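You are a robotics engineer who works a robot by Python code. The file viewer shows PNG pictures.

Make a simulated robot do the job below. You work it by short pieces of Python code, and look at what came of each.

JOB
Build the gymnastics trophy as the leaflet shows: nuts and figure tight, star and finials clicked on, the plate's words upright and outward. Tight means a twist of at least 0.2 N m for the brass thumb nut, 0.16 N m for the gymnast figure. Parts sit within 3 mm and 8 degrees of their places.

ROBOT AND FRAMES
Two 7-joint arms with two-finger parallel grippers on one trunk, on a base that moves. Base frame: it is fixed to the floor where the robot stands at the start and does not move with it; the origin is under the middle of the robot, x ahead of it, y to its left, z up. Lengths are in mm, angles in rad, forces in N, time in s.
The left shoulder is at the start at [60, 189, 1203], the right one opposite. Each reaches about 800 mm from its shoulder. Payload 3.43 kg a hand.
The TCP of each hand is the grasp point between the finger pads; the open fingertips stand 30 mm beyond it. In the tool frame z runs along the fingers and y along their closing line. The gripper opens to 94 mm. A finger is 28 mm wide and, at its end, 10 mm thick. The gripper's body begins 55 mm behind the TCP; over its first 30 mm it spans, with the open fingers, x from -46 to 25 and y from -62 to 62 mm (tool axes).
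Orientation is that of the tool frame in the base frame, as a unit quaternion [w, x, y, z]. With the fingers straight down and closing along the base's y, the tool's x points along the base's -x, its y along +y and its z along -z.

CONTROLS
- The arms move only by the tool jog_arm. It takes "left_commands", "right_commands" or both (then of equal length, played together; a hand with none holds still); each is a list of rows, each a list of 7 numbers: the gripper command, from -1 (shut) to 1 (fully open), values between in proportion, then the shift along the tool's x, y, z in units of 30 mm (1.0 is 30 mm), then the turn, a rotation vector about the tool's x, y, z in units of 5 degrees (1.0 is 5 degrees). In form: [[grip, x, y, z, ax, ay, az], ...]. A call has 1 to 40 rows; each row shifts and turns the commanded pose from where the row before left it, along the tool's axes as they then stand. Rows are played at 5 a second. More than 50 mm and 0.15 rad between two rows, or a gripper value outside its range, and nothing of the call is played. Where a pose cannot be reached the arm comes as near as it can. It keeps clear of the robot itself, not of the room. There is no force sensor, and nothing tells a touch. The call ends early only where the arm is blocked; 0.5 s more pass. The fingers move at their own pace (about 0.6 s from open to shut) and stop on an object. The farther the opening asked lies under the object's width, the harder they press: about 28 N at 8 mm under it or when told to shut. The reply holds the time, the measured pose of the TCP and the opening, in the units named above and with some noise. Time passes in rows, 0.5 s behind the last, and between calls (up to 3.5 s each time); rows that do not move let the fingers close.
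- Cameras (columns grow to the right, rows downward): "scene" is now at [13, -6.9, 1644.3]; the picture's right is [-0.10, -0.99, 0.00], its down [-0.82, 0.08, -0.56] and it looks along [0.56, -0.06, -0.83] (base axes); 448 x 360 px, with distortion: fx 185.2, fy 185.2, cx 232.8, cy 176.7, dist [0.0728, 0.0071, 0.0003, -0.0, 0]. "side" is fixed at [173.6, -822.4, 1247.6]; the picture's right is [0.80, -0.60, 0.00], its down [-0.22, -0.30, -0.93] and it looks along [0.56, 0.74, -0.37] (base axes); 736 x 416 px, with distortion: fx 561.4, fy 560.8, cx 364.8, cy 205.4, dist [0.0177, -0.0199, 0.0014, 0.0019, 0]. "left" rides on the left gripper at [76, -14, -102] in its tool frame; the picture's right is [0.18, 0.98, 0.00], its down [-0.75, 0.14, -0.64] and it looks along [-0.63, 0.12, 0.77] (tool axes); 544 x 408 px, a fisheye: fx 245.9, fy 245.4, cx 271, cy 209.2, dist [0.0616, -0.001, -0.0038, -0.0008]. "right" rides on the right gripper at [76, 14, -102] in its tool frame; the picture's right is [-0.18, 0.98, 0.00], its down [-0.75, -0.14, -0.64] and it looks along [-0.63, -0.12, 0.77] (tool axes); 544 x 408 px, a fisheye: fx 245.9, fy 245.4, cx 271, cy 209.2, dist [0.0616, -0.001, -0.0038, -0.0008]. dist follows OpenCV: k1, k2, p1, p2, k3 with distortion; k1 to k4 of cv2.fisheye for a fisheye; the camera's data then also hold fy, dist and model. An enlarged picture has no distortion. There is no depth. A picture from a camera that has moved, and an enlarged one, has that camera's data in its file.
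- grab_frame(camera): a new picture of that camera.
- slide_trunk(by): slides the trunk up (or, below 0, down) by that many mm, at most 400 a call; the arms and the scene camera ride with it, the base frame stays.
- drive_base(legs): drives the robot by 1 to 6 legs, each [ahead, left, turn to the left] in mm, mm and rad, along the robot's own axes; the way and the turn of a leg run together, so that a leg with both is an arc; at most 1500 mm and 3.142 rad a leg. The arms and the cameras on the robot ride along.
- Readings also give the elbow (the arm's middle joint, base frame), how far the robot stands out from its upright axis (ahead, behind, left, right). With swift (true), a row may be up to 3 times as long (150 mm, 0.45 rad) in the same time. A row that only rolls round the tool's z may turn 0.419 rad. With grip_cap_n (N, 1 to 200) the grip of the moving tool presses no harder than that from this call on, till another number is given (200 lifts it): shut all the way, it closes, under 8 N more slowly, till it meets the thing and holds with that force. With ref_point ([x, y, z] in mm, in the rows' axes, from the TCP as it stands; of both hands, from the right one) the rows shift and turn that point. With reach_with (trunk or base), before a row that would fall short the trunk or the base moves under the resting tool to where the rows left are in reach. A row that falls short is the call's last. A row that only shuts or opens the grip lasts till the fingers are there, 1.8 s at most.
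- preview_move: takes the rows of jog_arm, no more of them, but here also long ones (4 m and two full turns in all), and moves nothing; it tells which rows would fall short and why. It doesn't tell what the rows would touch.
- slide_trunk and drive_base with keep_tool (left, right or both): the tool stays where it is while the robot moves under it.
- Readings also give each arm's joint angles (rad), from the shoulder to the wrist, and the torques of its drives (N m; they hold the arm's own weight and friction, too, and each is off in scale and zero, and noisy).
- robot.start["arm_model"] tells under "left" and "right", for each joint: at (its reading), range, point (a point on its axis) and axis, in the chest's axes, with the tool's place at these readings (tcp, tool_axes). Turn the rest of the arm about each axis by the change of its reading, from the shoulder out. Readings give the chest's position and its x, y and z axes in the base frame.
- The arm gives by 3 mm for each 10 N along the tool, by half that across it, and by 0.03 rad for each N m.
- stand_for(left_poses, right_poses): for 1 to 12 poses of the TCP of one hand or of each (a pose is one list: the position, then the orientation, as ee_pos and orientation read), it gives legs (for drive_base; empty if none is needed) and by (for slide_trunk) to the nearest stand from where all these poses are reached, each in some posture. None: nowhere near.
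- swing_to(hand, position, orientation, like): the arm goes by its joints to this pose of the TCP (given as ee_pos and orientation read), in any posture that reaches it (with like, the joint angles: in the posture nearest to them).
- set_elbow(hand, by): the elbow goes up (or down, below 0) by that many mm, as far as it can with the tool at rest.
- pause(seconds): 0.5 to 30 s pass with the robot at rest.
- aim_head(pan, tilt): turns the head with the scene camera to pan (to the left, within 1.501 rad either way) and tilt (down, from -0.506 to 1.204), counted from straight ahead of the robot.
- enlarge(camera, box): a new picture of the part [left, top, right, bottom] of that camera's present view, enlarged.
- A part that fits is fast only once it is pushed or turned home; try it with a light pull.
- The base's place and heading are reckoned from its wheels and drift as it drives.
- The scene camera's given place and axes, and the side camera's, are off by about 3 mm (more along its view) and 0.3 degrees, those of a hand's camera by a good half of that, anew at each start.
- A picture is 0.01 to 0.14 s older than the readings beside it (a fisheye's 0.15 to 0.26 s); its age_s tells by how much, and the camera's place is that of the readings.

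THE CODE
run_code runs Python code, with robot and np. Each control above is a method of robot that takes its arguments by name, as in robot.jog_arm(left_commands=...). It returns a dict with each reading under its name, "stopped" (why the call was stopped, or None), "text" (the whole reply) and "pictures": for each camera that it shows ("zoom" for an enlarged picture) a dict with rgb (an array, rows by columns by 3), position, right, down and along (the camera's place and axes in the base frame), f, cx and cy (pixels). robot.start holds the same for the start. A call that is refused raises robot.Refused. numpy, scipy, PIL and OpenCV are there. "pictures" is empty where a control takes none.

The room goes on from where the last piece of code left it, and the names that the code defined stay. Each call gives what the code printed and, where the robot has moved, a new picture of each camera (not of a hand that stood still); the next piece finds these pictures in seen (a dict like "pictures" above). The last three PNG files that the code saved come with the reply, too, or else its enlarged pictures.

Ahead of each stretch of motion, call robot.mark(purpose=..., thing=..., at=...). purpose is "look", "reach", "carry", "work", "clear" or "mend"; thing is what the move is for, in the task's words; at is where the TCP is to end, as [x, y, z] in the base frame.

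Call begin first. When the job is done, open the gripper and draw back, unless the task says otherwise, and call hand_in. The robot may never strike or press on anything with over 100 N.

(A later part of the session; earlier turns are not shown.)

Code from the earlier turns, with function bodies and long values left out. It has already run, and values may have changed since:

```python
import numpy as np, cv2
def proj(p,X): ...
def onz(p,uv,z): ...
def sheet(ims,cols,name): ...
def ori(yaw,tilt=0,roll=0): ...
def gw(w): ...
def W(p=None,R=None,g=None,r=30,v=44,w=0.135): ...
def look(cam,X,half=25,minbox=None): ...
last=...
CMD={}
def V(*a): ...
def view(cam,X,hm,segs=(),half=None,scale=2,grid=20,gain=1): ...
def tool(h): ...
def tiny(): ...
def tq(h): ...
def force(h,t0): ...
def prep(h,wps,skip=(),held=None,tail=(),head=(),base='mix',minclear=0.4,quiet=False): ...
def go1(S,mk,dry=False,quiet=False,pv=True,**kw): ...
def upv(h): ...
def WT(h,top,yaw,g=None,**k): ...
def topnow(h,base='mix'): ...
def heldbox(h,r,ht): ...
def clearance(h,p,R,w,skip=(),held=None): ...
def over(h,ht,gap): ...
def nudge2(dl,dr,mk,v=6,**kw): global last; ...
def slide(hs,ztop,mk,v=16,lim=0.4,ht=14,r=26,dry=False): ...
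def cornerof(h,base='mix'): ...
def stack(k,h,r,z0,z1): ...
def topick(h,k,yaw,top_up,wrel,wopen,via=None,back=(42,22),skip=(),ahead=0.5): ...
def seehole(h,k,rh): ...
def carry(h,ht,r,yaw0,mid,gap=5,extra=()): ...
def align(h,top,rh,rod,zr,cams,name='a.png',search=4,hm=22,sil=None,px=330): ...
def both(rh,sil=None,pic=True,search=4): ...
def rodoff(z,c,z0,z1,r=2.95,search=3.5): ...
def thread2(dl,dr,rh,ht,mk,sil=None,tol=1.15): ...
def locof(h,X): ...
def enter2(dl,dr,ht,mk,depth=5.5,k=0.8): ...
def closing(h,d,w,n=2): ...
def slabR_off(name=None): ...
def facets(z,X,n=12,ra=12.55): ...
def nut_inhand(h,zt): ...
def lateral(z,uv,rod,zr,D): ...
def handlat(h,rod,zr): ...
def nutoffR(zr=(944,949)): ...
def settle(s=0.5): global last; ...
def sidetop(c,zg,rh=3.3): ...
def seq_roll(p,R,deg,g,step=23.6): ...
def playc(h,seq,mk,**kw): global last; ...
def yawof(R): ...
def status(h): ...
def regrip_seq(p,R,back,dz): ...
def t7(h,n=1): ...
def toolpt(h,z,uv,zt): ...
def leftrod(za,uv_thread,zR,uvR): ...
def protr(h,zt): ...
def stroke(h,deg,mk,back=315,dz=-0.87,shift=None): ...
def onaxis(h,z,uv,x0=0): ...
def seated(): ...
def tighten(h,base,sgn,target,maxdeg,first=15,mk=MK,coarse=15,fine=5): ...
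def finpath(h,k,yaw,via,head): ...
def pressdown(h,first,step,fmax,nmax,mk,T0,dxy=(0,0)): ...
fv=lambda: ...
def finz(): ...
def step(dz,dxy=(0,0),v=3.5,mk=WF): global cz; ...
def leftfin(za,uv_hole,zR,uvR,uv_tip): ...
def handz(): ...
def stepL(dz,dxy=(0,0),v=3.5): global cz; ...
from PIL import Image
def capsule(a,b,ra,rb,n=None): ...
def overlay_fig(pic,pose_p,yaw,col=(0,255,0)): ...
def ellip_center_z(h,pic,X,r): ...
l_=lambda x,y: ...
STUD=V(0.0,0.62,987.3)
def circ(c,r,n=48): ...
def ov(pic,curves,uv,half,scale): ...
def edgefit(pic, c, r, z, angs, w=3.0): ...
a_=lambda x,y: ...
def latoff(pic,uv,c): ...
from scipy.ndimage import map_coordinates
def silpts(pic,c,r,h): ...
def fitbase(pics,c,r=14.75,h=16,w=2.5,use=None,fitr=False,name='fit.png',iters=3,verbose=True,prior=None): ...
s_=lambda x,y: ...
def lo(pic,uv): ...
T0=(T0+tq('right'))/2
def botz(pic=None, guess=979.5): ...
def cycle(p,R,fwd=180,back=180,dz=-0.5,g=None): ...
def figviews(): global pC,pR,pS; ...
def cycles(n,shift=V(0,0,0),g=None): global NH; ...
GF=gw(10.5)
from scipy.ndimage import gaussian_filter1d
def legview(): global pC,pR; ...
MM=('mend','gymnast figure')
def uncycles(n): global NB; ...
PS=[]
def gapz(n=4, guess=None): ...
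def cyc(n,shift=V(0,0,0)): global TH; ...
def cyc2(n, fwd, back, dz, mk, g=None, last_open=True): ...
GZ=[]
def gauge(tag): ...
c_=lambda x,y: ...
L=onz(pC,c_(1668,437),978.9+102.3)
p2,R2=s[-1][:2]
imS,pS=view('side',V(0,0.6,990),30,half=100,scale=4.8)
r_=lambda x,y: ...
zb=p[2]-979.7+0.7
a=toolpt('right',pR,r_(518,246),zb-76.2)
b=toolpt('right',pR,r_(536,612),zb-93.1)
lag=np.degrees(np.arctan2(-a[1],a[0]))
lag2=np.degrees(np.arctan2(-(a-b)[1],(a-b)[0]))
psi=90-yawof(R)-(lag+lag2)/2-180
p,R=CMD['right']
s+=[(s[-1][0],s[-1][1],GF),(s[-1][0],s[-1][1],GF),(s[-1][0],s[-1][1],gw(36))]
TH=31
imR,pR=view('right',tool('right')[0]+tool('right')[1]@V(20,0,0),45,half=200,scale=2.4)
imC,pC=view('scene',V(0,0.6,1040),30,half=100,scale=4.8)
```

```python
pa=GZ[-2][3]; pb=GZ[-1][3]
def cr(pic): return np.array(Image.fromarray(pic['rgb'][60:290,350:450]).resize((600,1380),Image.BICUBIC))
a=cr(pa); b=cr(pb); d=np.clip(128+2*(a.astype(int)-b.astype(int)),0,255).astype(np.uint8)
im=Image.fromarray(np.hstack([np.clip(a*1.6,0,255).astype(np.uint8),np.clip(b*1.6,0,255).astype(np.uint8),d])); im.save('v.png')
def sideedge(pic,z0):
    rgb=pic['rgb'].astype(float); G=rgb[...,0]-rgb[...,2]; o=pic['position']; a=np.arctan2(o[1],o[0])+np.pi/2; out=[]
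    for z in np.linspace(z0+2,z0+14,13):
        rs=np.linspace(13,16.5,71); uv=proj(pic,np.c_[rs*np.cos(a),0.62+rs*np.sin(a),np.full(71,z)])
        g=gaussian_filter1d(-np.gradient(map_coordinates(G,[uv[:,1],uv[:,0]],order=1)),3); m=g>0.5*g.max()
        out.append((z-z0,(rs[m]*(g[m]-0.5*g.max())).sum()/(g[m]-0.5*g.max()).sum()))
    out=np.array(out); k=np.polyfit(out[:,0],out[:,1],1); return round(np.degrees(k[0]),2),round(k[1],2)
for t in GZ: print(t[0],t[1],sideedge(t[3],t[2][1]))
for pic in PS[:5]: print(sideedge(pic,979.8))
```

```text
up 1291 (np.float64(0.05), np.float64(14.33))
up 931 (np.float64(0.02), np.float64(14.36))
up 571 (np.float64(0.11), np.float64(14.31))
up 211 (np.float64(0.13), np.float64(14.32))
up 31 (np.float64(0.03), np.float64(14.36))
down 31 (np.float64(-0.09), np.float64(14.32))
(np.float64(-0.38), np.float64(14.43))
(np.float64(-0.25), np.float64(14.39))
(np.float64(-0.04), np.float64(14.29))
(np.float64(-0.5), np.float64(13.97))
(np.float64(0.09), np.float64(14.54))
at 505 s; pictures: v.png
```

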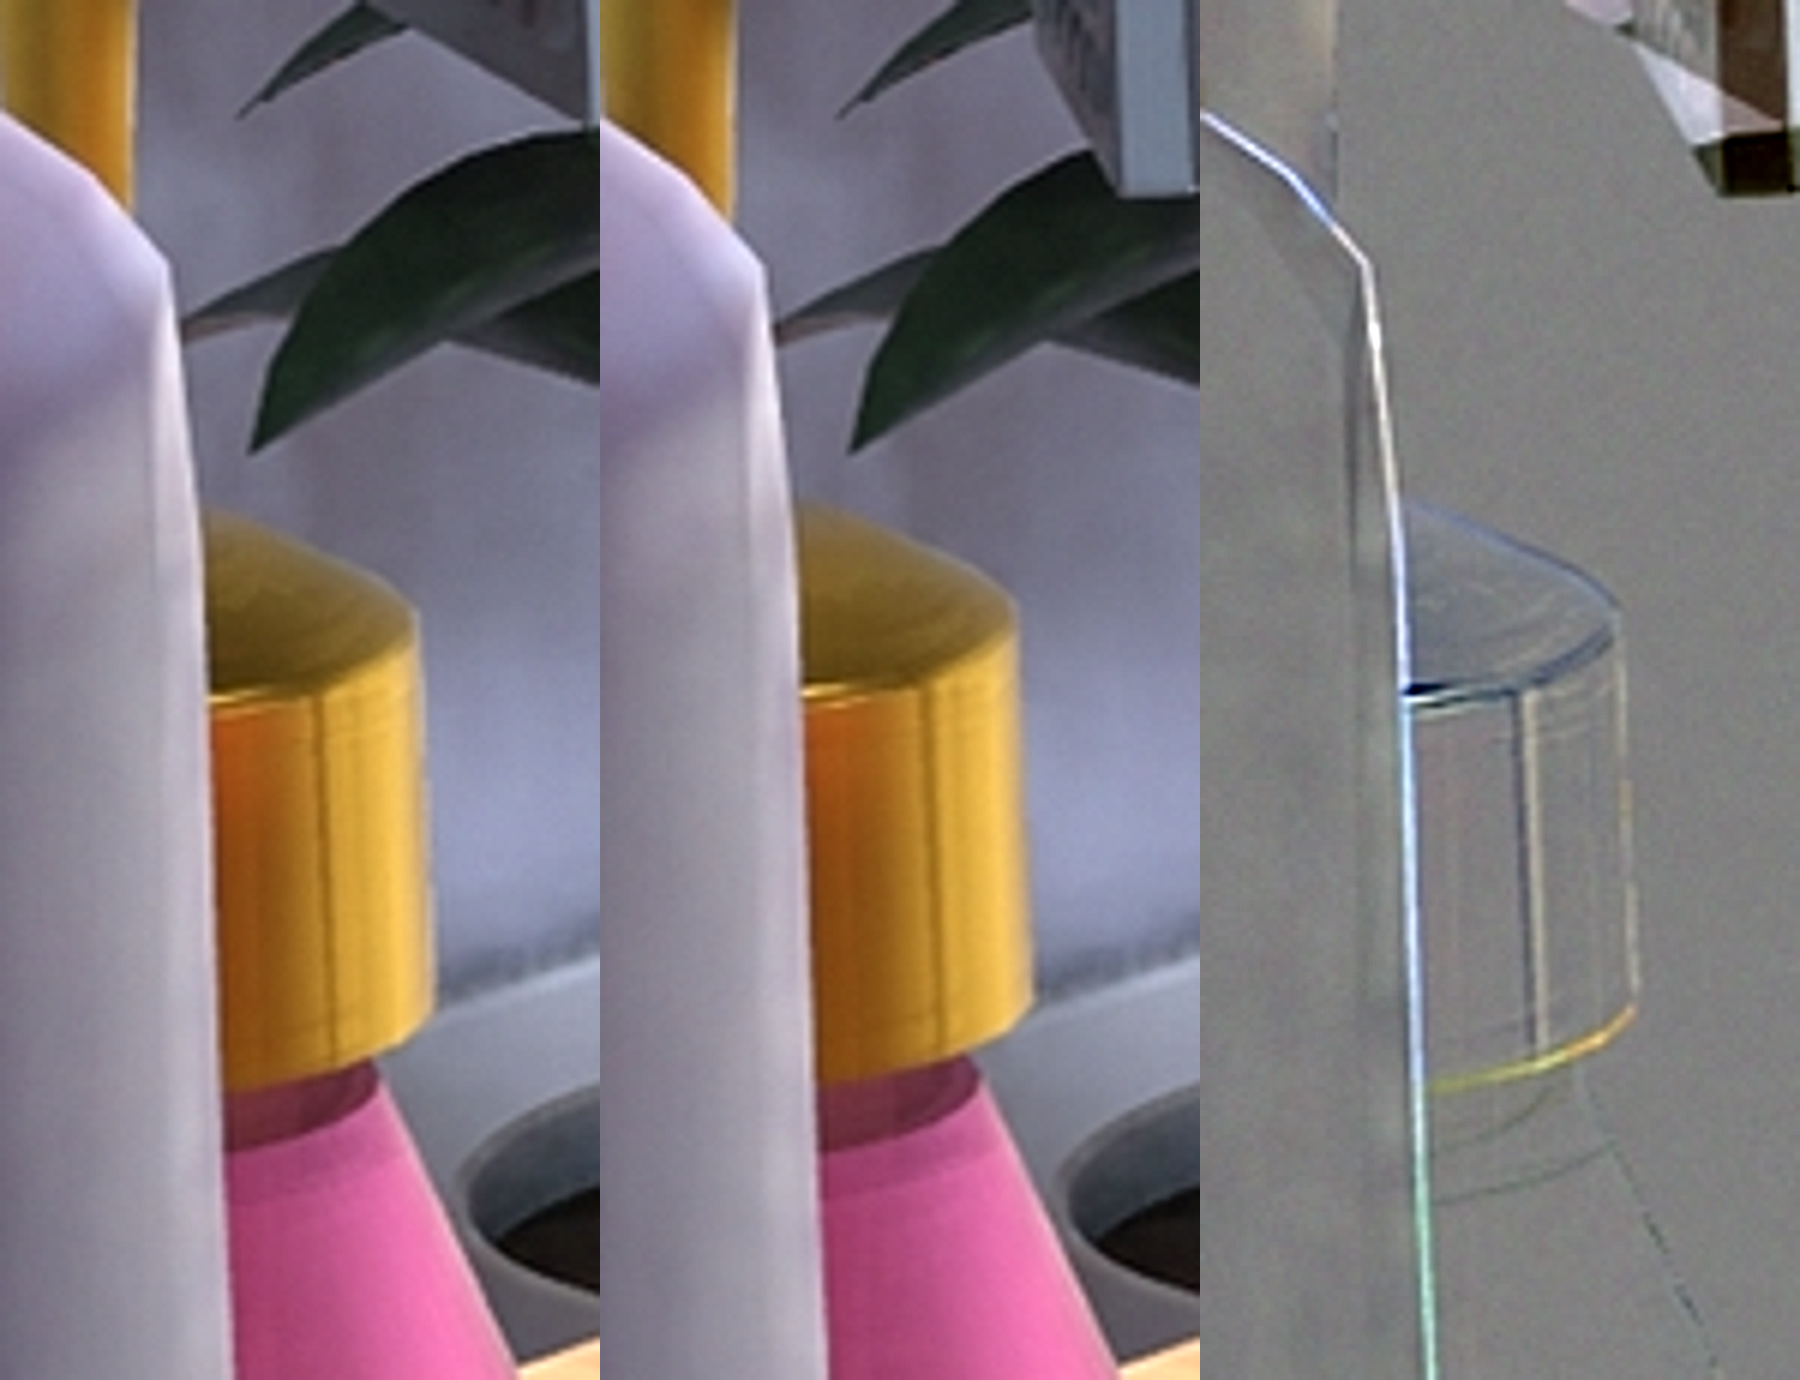

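```python
p,R=CMD['right']
s=[(p,R,GF)]; s+=seq_roll(p,R,-173,GF); q,Rq=s[-1][:2]; s+=[(q,Rq,GF),(q,Rq,GF),(q,Rq,gw(30))]
playc('right',s,MM); TH=-127; status('right'); gauge('mouth'); print(sideedge(PS[-1],979.7))
imR,pR=view('right',tool('right')[0]+tool('right')[1]@V(20,0,0),45,half=200,scale=2.4)
imS,pS=view('side',V(0,0.6,990),30,half=100,scale=4.8)
sheet([imR,imS],2,'v.png')
```

```text
right z 1051.0 xy [-1.065  1.278] yaw 43.2 (cmd 44.0) w 33.5 q7 -0.166 tq [-0.08 -9.62 -9.41 -3.27 -1.18  0.05 -0.41] t 508.2
mouth -127 [979.75  979.577 975.321] helix [979.397 979.224]
(np.float64(-3.55), np.float64(16.77))
at 508 s; pictures: scene, right, side, v.png
```

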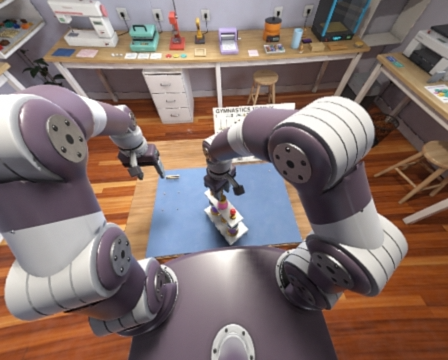

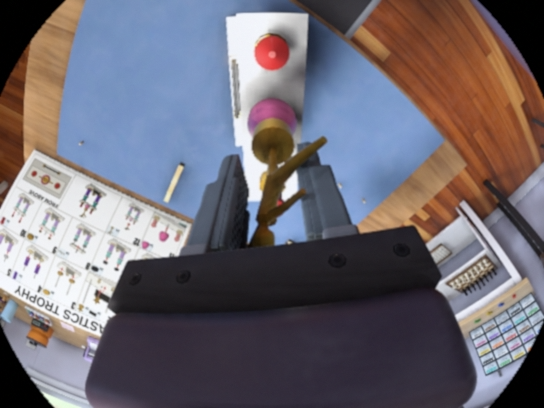

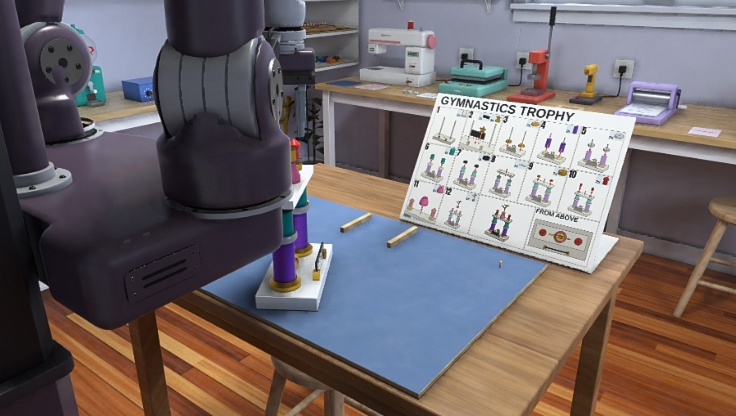

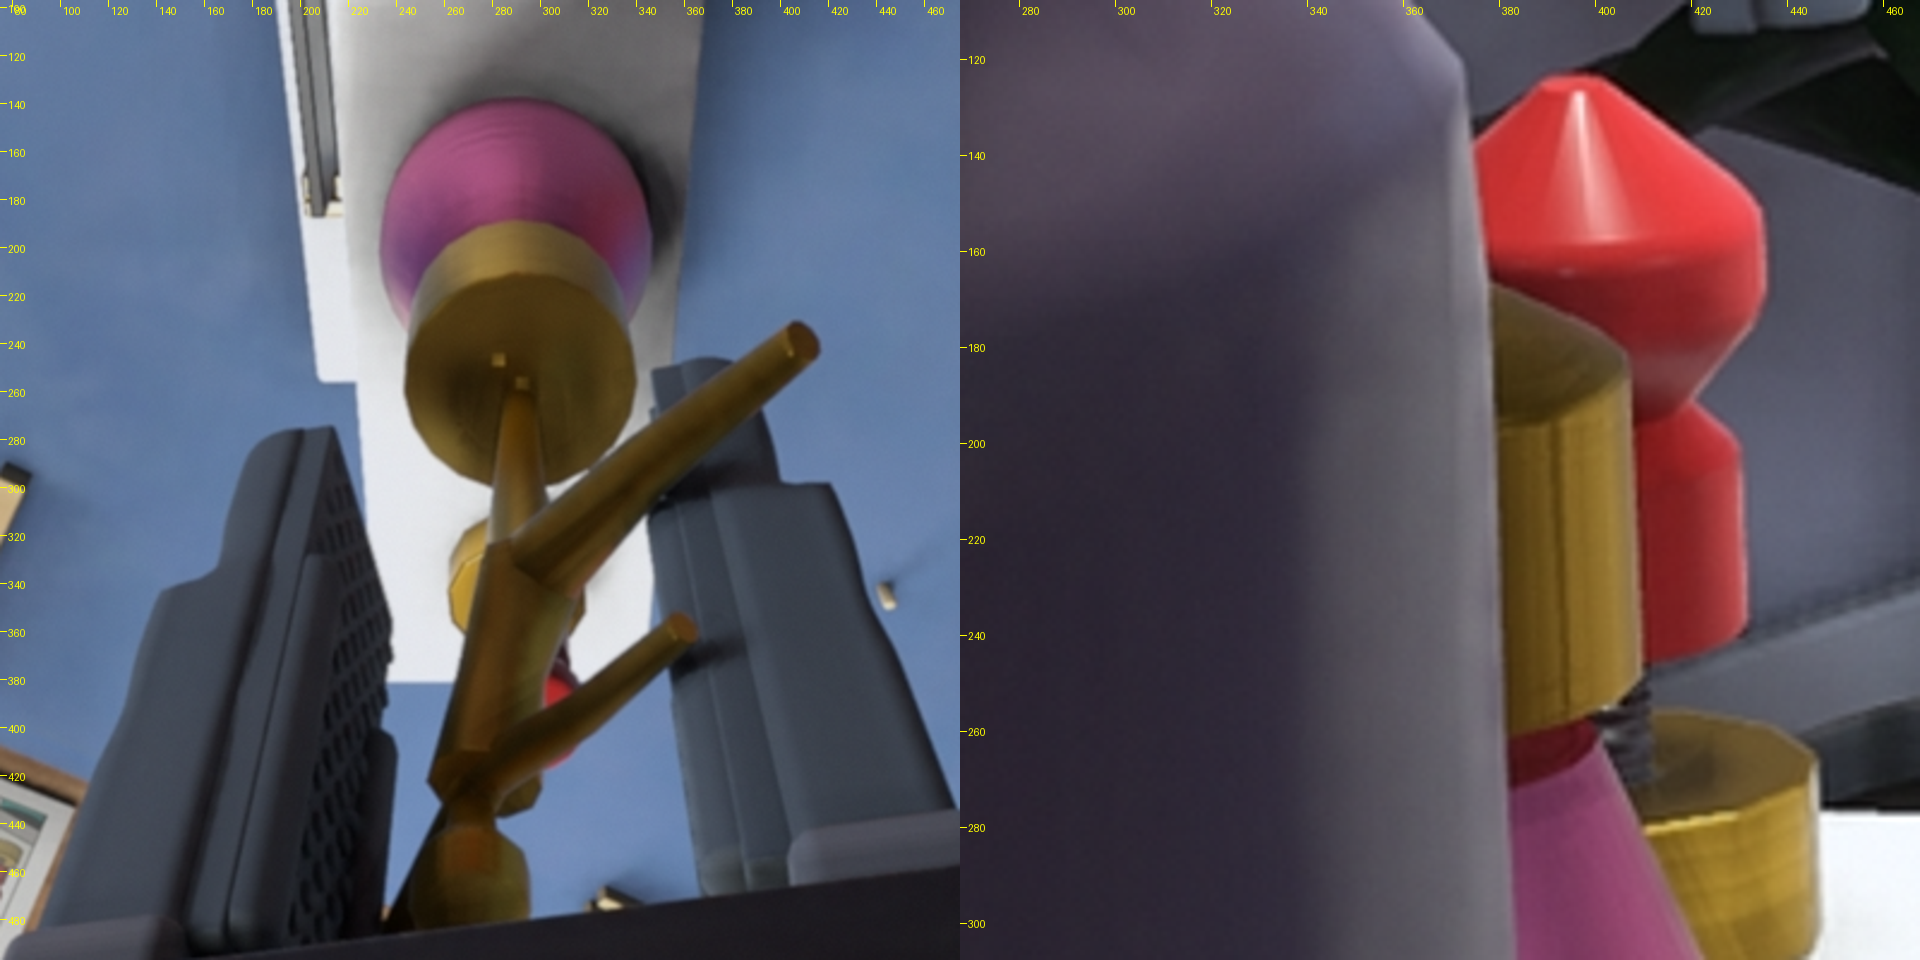

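```python
imG,pG=view('scene',V(0,0,900),120,half=180,scale=5)
imH,pH=view('side',V(0,0,880),135,half=208,scale=4.3)
sheet([imG],1,'v.png'); sheet([imH],1,'w.png')
r_=lambda x,y:(100+(x-60)/2.4,120+(y-55)/2.4)
p,R=tool('right'); zb=p[2]-979.7
L=onz(pR,r_(800,342),979.7+76.2); B_=onz(pR,r_(682,631),979.7+93.1); Cc=onz(pR,r_(521,380),979.7+17)
e1=onz(pR,r_(345,220),942.6); e2=onz(pR,r_(365,600),942.6); e3=onz(pR,r_(701,30),942.6); e4=onz(pR,r_(672,340),942.6)
hdg=lambda d:np.degrees(np.arctan2(d[0],d[1]))
print(L,B_,Cc,'figure',hdg(L-Cc),hdg(L-B_),'slab',hdg(e1-e2),hdg(e3-e4))
print(last['right_joint torques'],force('right',T0),last['right_width'])
```

```text
[ -41.64     0.658 1055.9  ] [ -23.357    0.771 1072.8  ] [ -4.55   0.25 996.7 ] figure -89.36906730418137 -90.35411526855029 slab -121.26280439065383 -122.29426703121669
[-0.08, -9.62, -9.41, -3.27, -1.18, 0.05, -0.41] [-1.269 -1.528  1.602] 33.5
at 508 s; pictures: v.png, w.png
```

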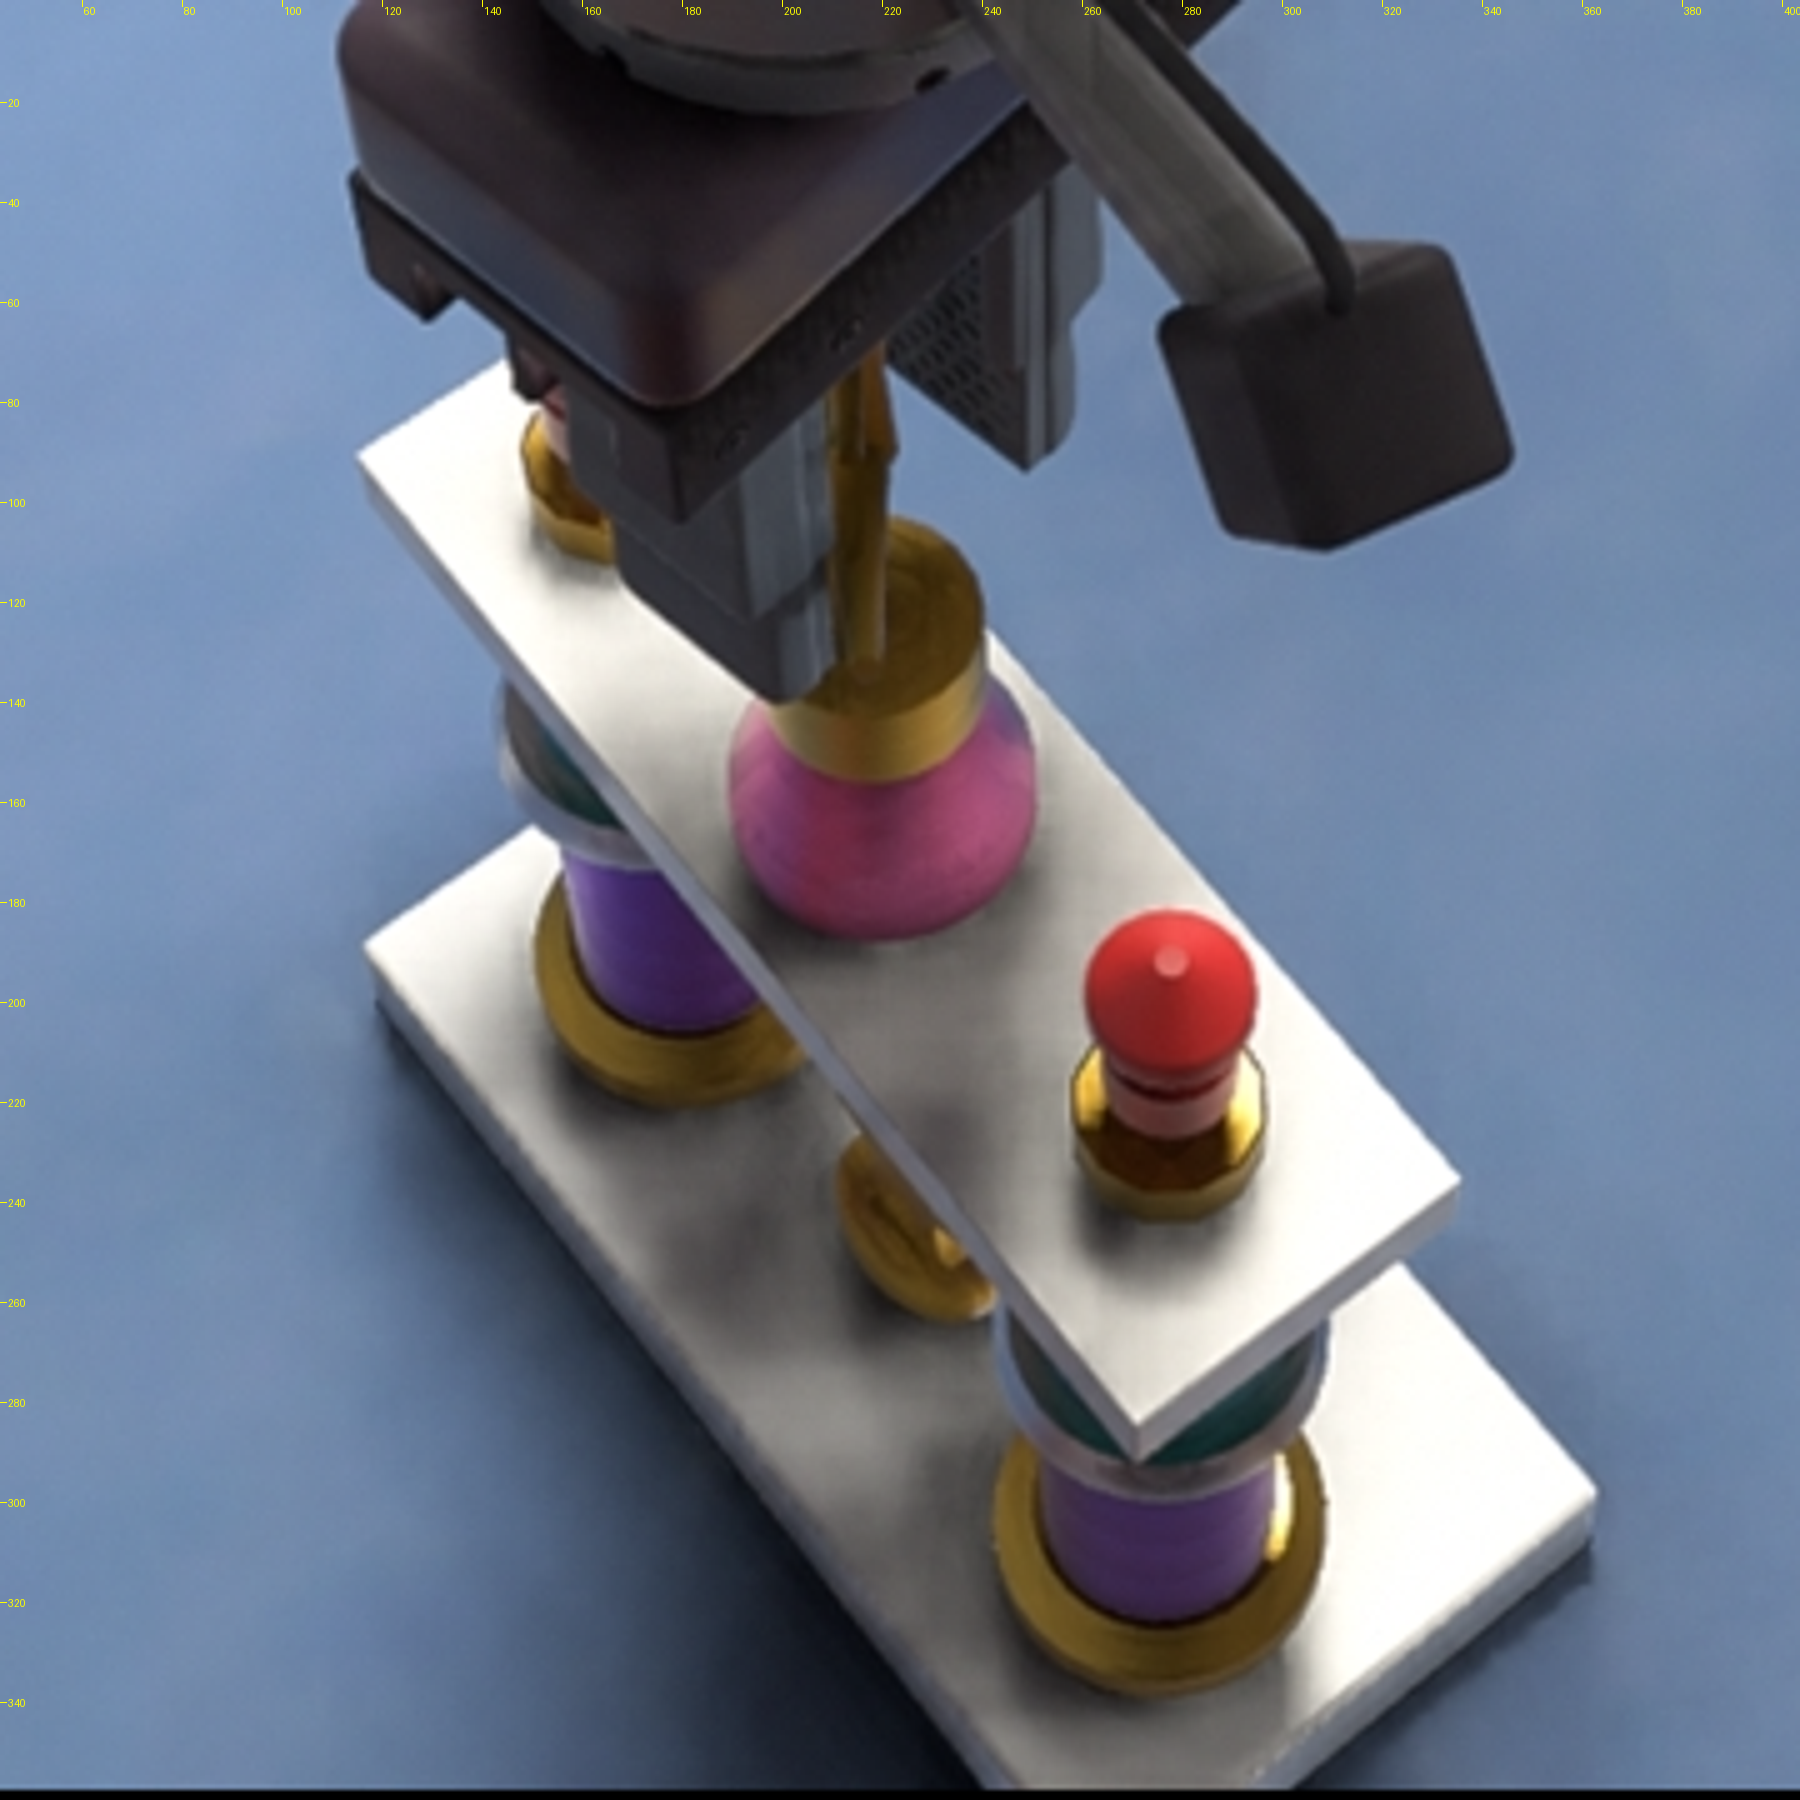

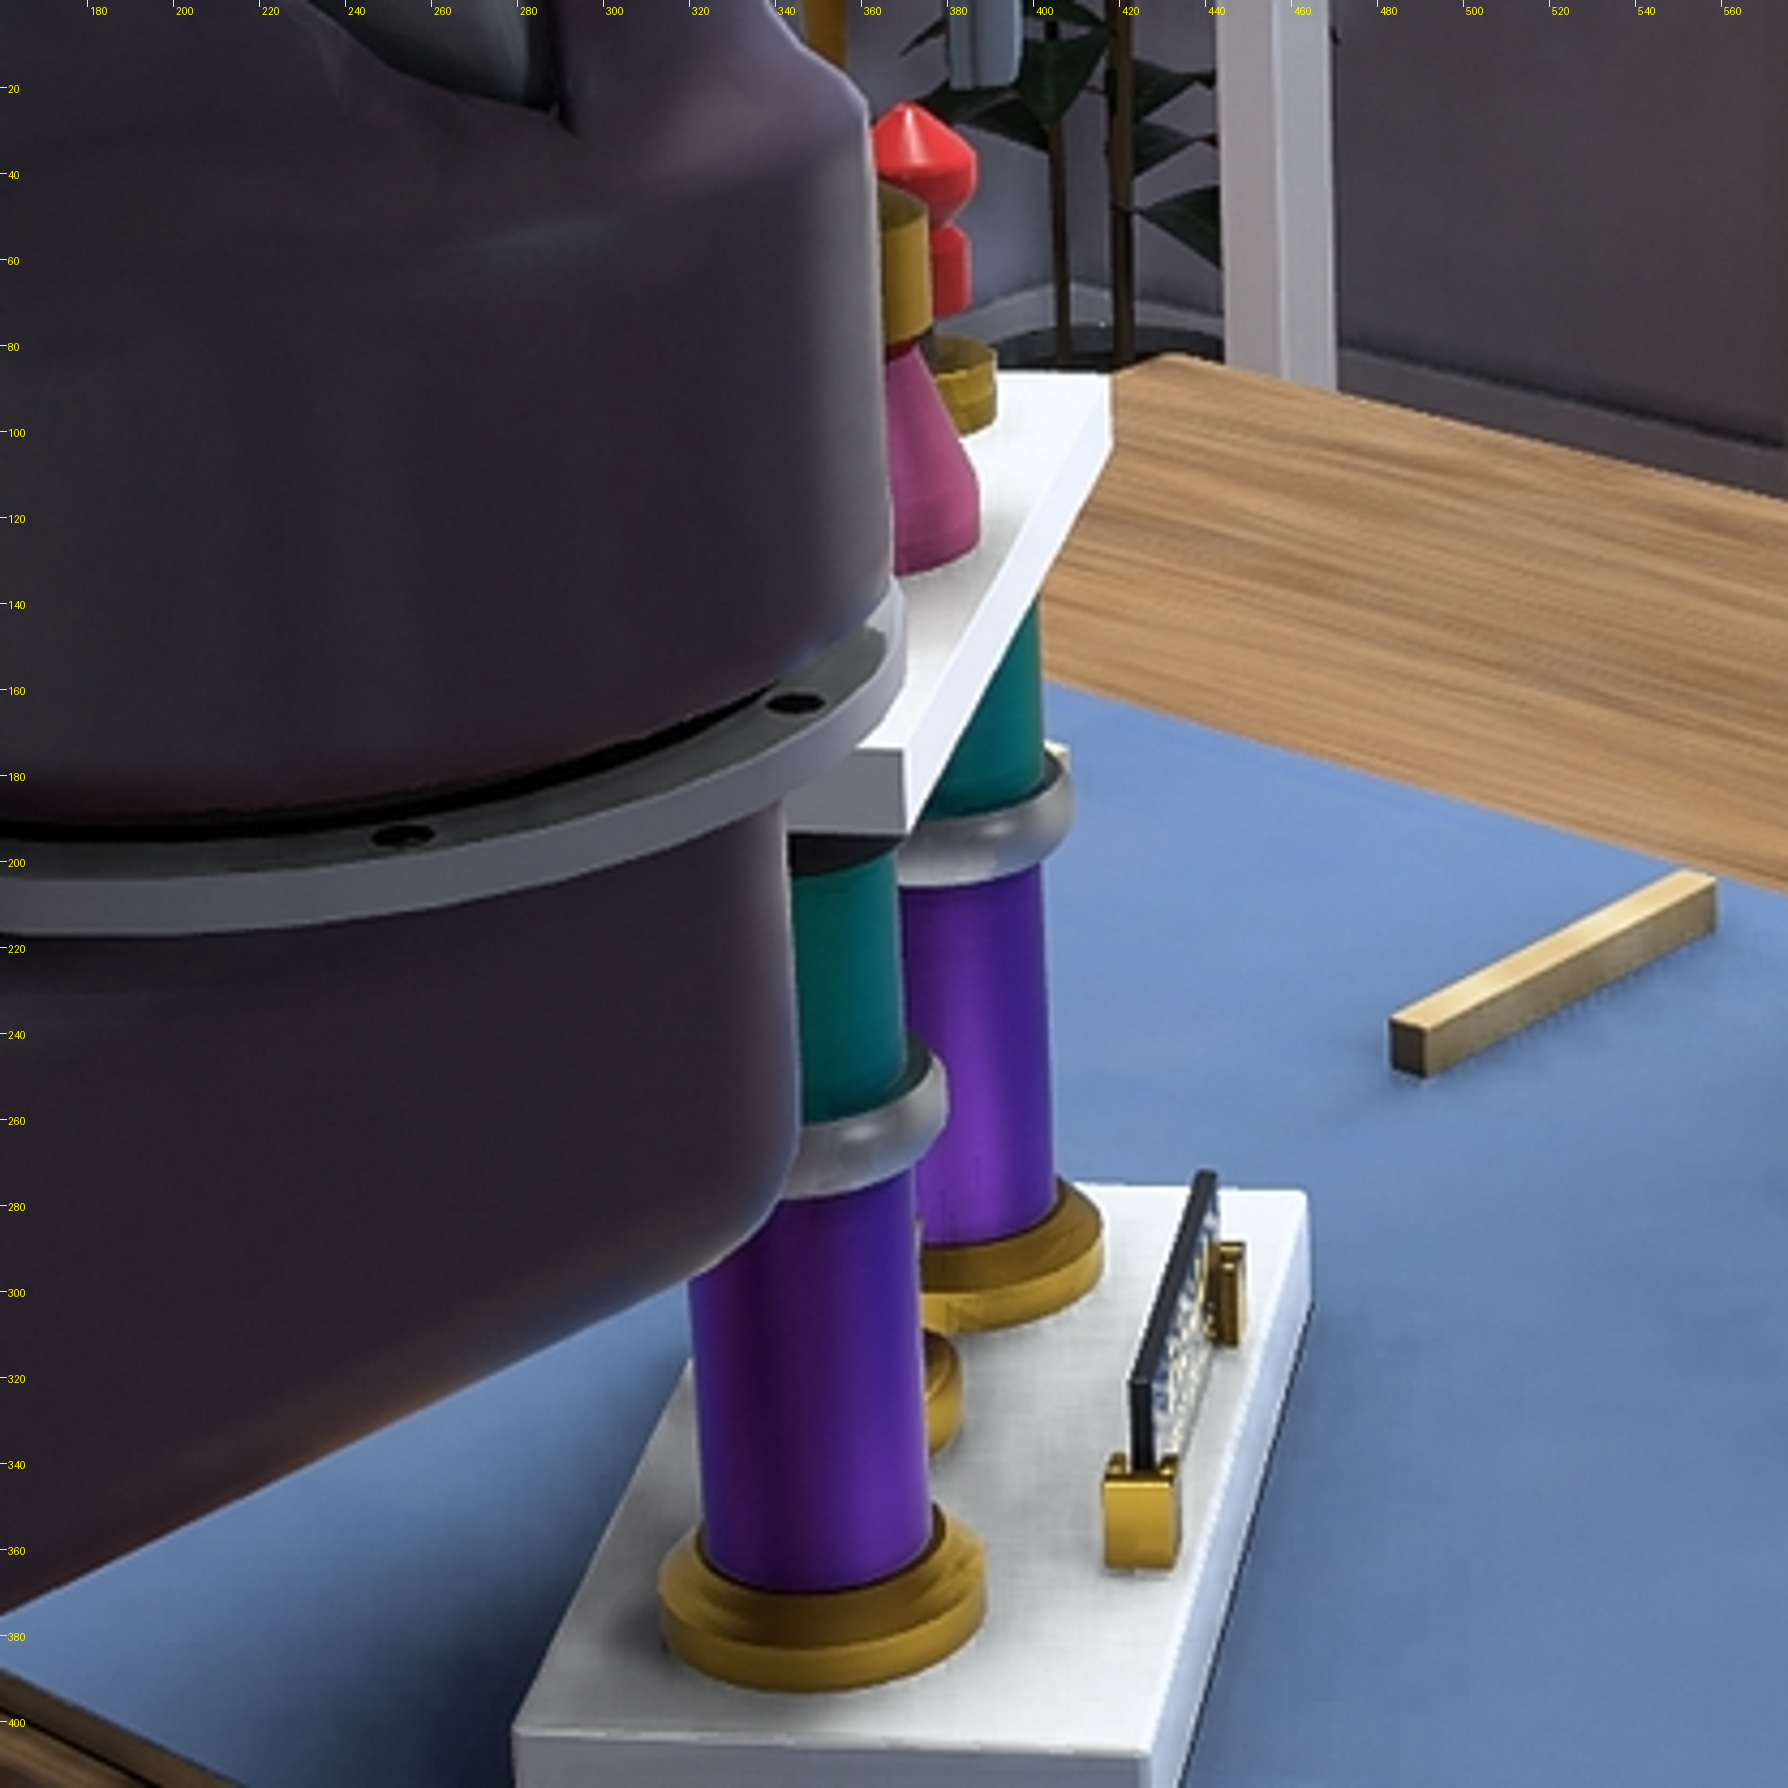

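```python
print([ (i+1,j['range']) for i,j in enumerate(robot.start['arm_model']['right']['joints'])] if 'joints' in robot.start['arm_model']['right'] else robot.start['arm_model']['right'])
MT=('mend','trophy')
p,R=CMD['right']
go1(prep('right',[W(V(-3.2,0.5,p[2]),ori(0),g=gw(44))],base='cmd',minclear=-99,quiet=True,tail=[gw(44)]),MT,quiet=True,pv=False)
status('right'); print(force('right',T0))
imR,pR=view('right',tool('right')[0]+tool('right')[1]@V(20,0,20),55,half=200,scale=2.4)
imG,pG=view('scene',V(0,0,900),120,half=180,scale=2.66)
sheet([imR,imG],2,'v.png')
```

```text
{'at': [-0.23614, 0.07295, 0.22462, 2.23908, -0.00017, 0.60493, 0.23614], 'range': [[-2.25147, 2.25147], [-0.31416, 2.70526], [-0.45379, 1.65806], [0.03491, 2.56563], [-2.86234, 2.86234], [-2.00713, 0.95993], [-3.00197, 3.00197]], 'point': [[58.7, -189.0, -99.6], [58.6, -189.0, 0.4], [69.6, -186.3, 158.8], [147.0, -167.7, 300.5], [222.6, -149.5, 249.1], [324.5, -125.0, 98.0], [324.6, -125.0, 28.0]], 'axis': [[0.0012, 0.0001, -1.0], [-0.2339, 0.9723, -0.0001], [-0.2339, 0.9723, -0.0001], [-0.2339, 0.9723, -0.0001], [0.5539, 0.1332, -0.8219], [-0.2341, 0.9722, -0.0003], [0.0012, 0.0, -1.0]], 'slides': [False, False, False, False, False, False, False], 'tcp': [324.8, -125.0, -107.0], 'tool_axes': [[-1.0, -0.0001, -0.0012], [-0.0001, 1.0, 0.0], [0.0012, 0.0, -1.0]]}
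right z 1050.2 xy [-3.983  1.061] yaw 0.2 (cmd 0.0) w 44.0 q7 0.611 tq [-0.19 -8.83 -9.36 -3.54 -0.06  0.01  0.2 ] t 510.9
[-0.742  0.644 -0.533]
at 511 s; pictures: scene, right, side, v.png
```

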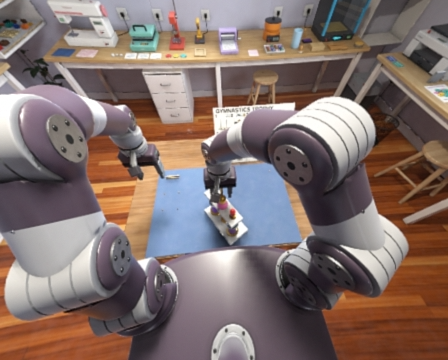

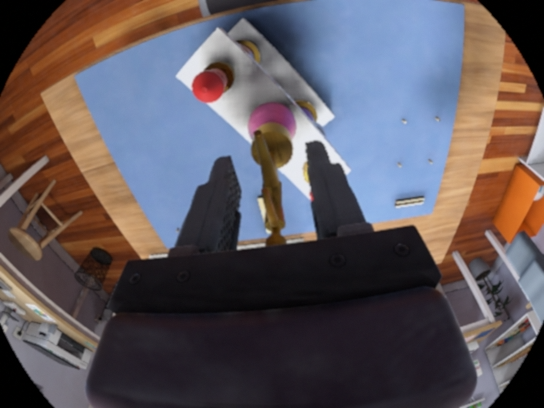

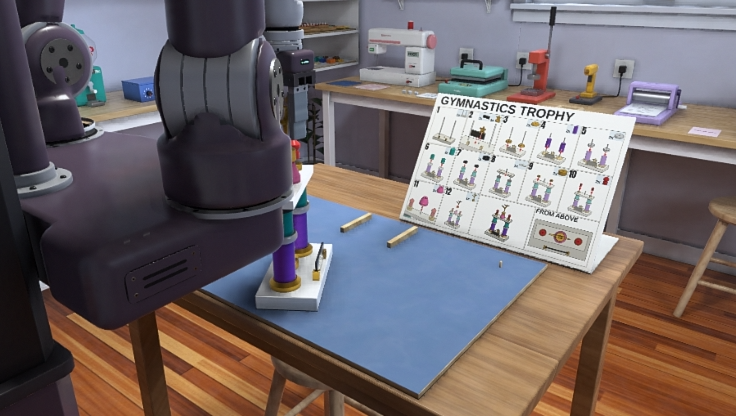

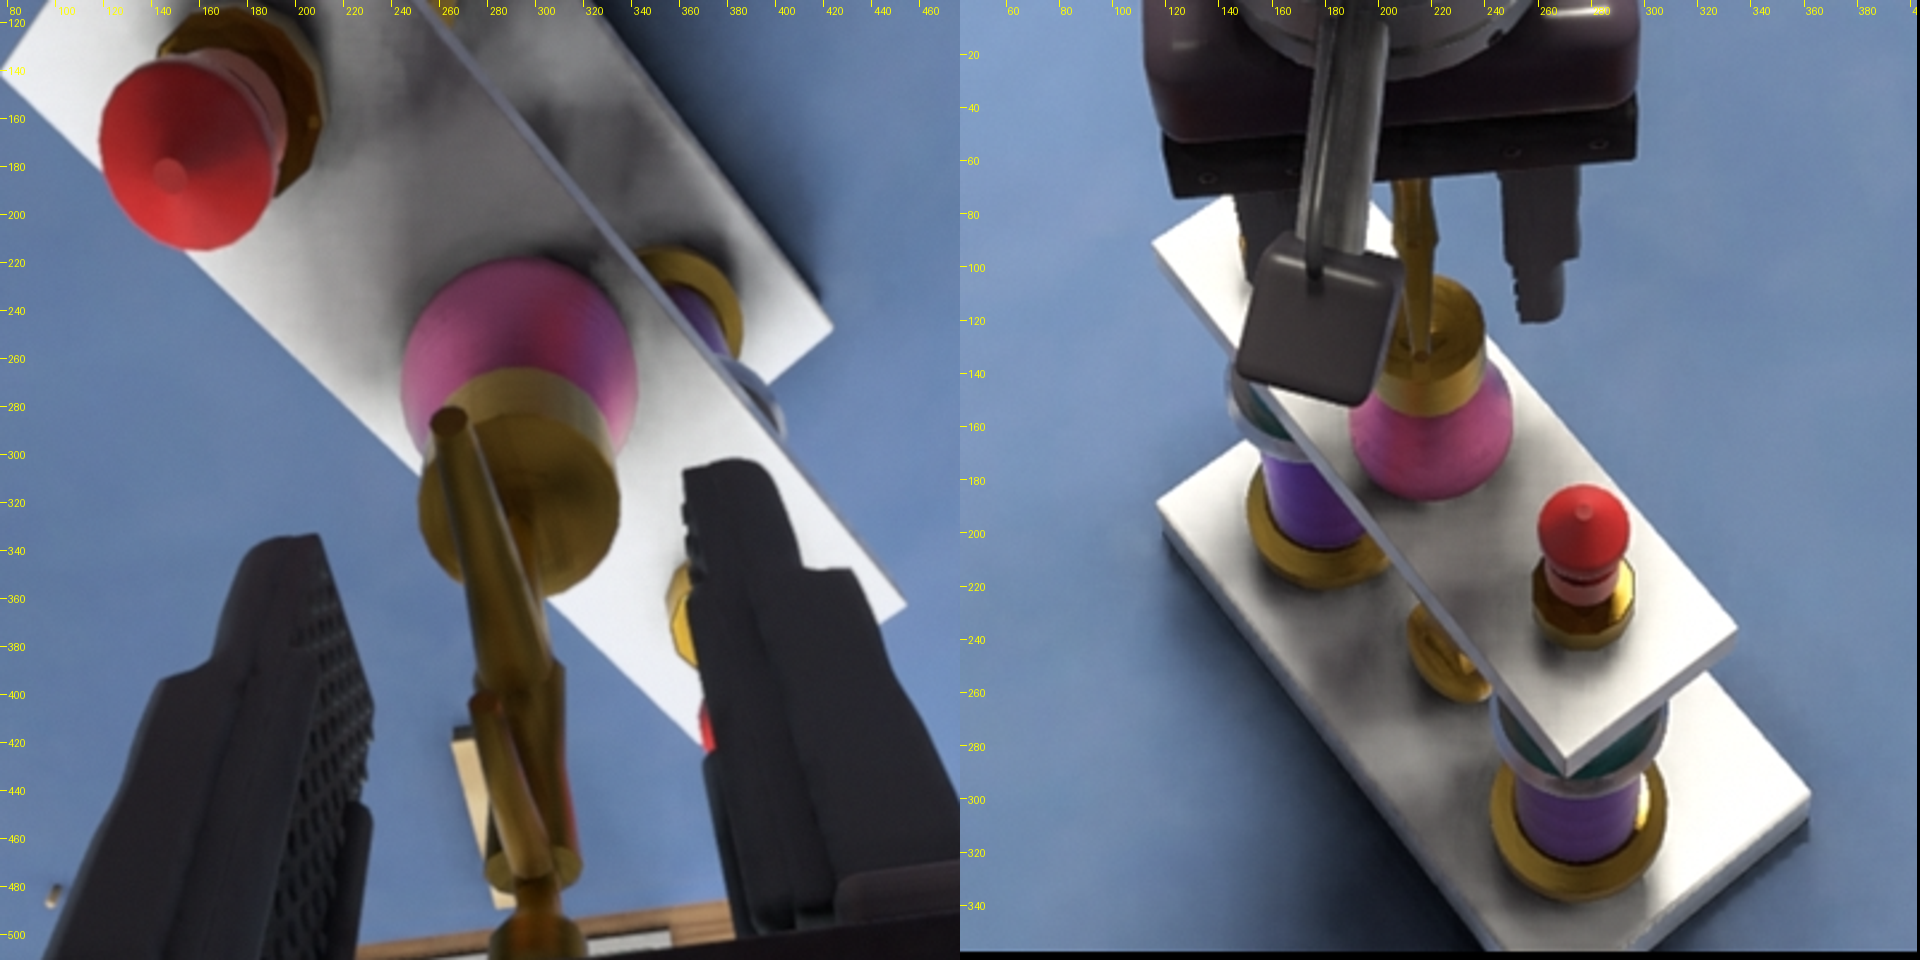

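```python
r_=lambda x,y:(100+(x-55)/2.4,120+(y-22)/2.4)
g_=lambda x,y:(60+(x-1006)/2.66,20+(y-55)/2.66)
p,R=tool('right'); zb=p[2]-979.7
for zb in (zb,zb+0.8):
    print(zb,'base',toolpt('right',pR,r_(519,506),zb-17.3),'leg',toolpt('right',pR,r_(449,422),zb-76.2),'armL',toolpt('right',pR,r_(485,704),zb-93.1))
A1=onz(pG,g_(1152,243),942.6); A2=onz(pG,g_(1738,628),942.6); A3=onz(pG,g_(1567,759),942.6)
print(A1,A2,A3,'centre',(A1+A2)/2,'len',np.linalg.norm(A1-A3),'wid',np.linalg.norm(A2-A3),'heading',hdg(A3-A1))
B1=onz(pG,g_(1156,502),781.9); B2=onz(pG,g_(1811,792),781.9); print('base centre',(B1+B2)/2,np.linalg.norm(B1-B2))
print('finial',onz(pG,g_(1584,512),997.5))
tiny()
```

```text
70.48965981657534 base [ 1.373  0.787 53.19 ] leg [38.381  1.108 -5.71 ] armL [ 20.793   0.98  -22.61 ]
71.28965981657534 base [ 0.988  0.721 53.99 ] leg [38.068  1.005 -4.91 ] armL [ 20.236   0.854 -21.81 ]
[ 56.857  71.923 942.6  ] [-65.92  -70.339 942.6  ] [-94.684 -25.312 942.6  ] centre [ -4.531   0.792 942.6  ] len 180.0541093865993 wid 53.429962732537724 heading -122.68600909108332
base centre [  0.323  -5.528 781.9  ] 222.24148809020784
finial [-56.053 -32.991 997.5  ]
at 511 s; pictures: z.png
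```

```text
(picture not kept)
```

```python
p,R=CMD['right']; p=V(-3.9,1.2,p[2])
playc('right',[(p,R,gw(24)),(p,R,GF),(p,R,-1)],MM); status('right'); Ta=tq('right'); print(force('right',T0))
pa=look('side',V(0,0.6,985),30)
playc('right',[(p+V(0,0,1.0),R,-1),(p+V(0,0,2.0),R,-1)],MM); status('right'); print(force('right',T0),force('right',Ta))
pb=look('side',V(0,0.6,985),30)
a=cr(pa); b=cr(pb); d=np.clip(128+2*(a.astype(int)-b.astype(int)),0,255).astype(np.uint8)
Image.fromarray(np.hstack([a,b,d])[500:]).save('v.png')
```

```text
right z 1050.5 xy [-3.906  0.883] yaw 0.1 (cmd 0.0) w 12.9 q7 0.614 tq [-1.16 -9.07 -9.39 -3.48  0.31  0.27  0.19] t 512.4
[-3.155  2.496  0.459]
right z 1050.5 xy [-4.266  0.518] yaw 0.1 (cmd 0.0) w 12.9 q7 0.609 tq [ -0.41 -10.66 -11.75  -5.09   0.21   0.19   0.15] t 513.0
[-0.835  1.633  5.725] [ 2.309 -0.863  5.269]
at 513 s; pictures: scene, right, side, v.png
```

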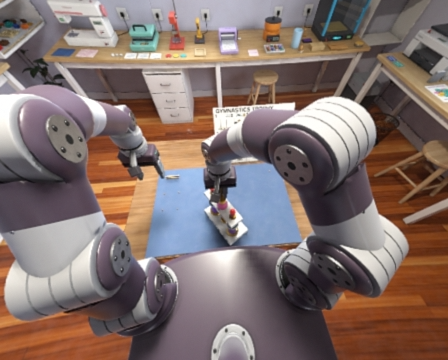

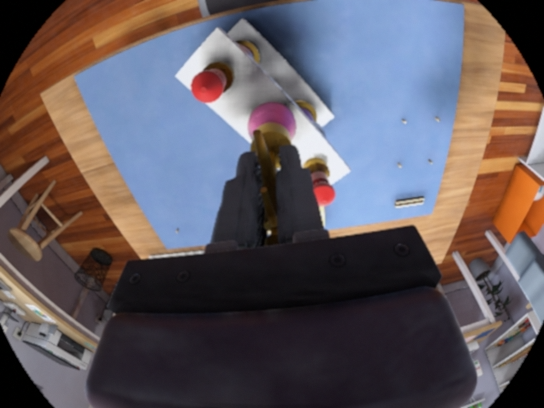

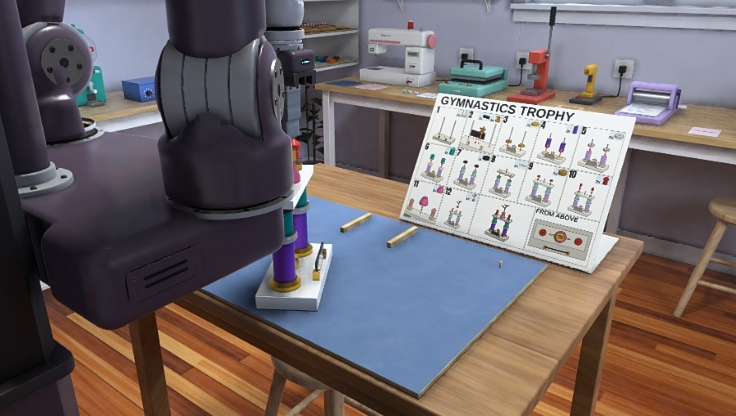

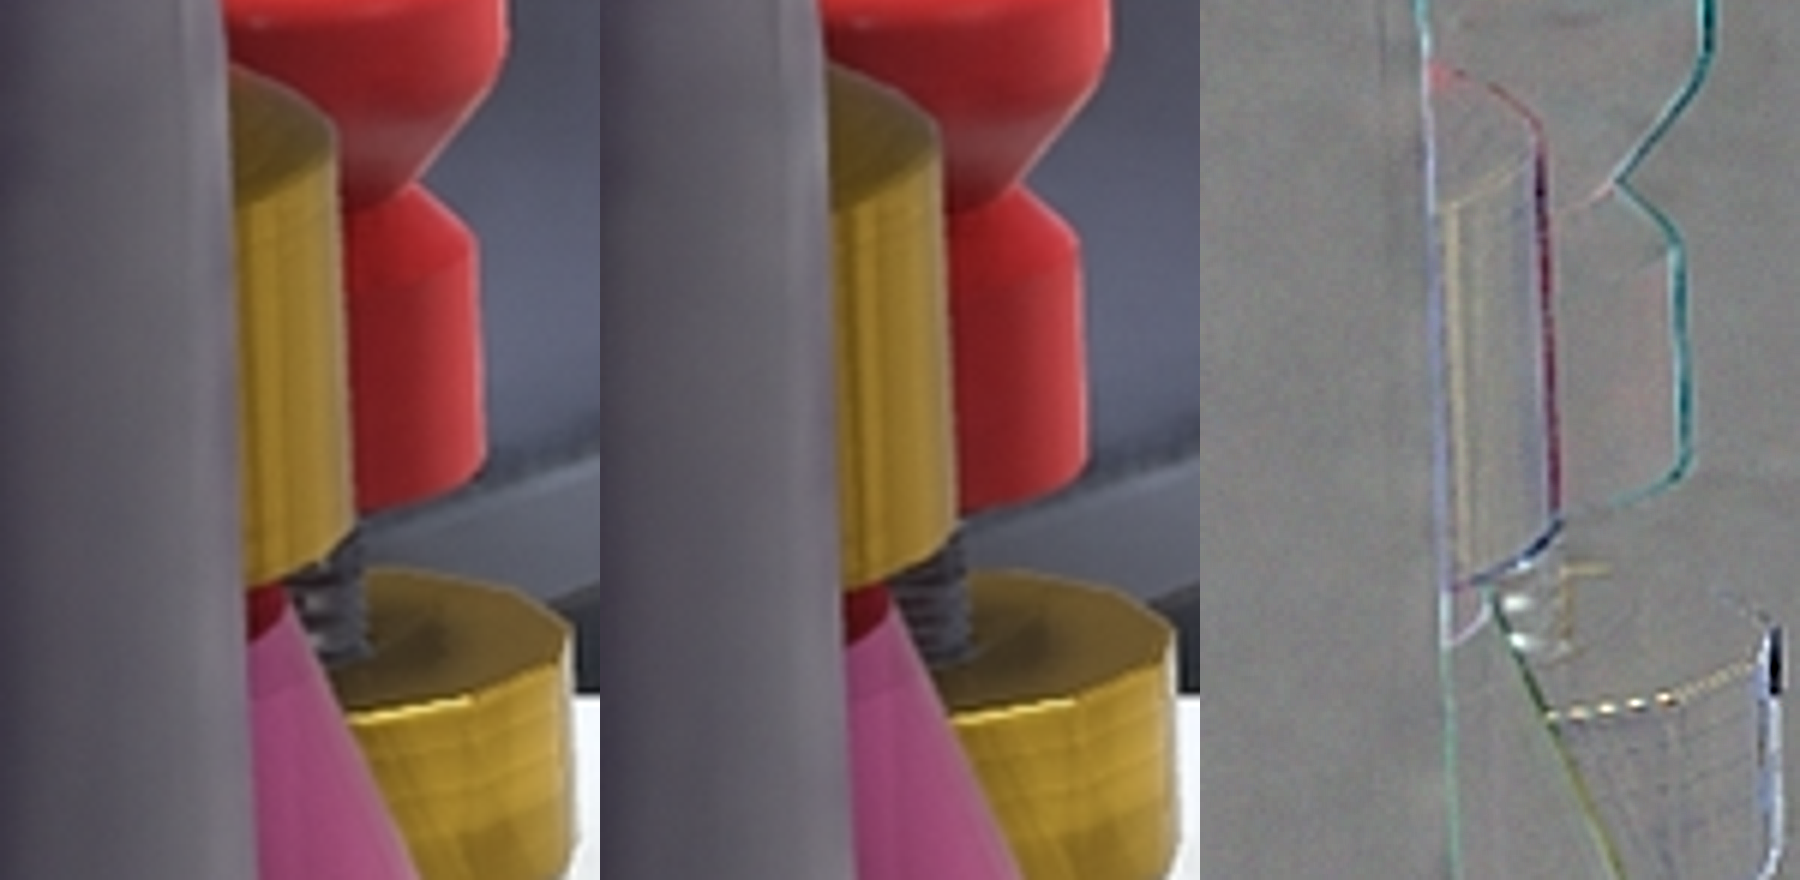

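```python
p,R=CMD['right']; p=p+V(0,0,-2.0)
playc('right',[(p,R,GF)]+seq_roll(p,R,12,GF),MM); a=t7('right',2)-0.2; print(12,a,last['right_width']); done=12
while a<0.12 and done<28:
    p,R=CMD['right']; playc('right',seq_roll(p,R,8,GF),MM); done+=8; a=t7('right',2)-0.2; print(done,a,last['right_width'])
status('right'); print(force('right',T0))
imR,pR=view('right',tool('right')[0]+tool('right')[1]@V(20,0,20),55,half=200,scale=2.4)
imG,pG=view('scene',V(0,0,900),120,half=180,scale=2.66)
sheet([imR,imG],2,'v.png')
```

```text
12 -0.0050000000000000044 13.5
20 -0.0050000000000000044 12.8
28 -0.010000000000000009 12.8
right z 1050.3 xy [-3.812  0.985] yaw -27.9 (cmd -28.0) w 12.8 q7 1.105 tq [-0.86 -8.91 -9.17 -2.97  0.4   0.44  0.18] t 516.4
[-3.67   1.299  0.402]
at 516 s; pictures: scene, right, side, v.png
```

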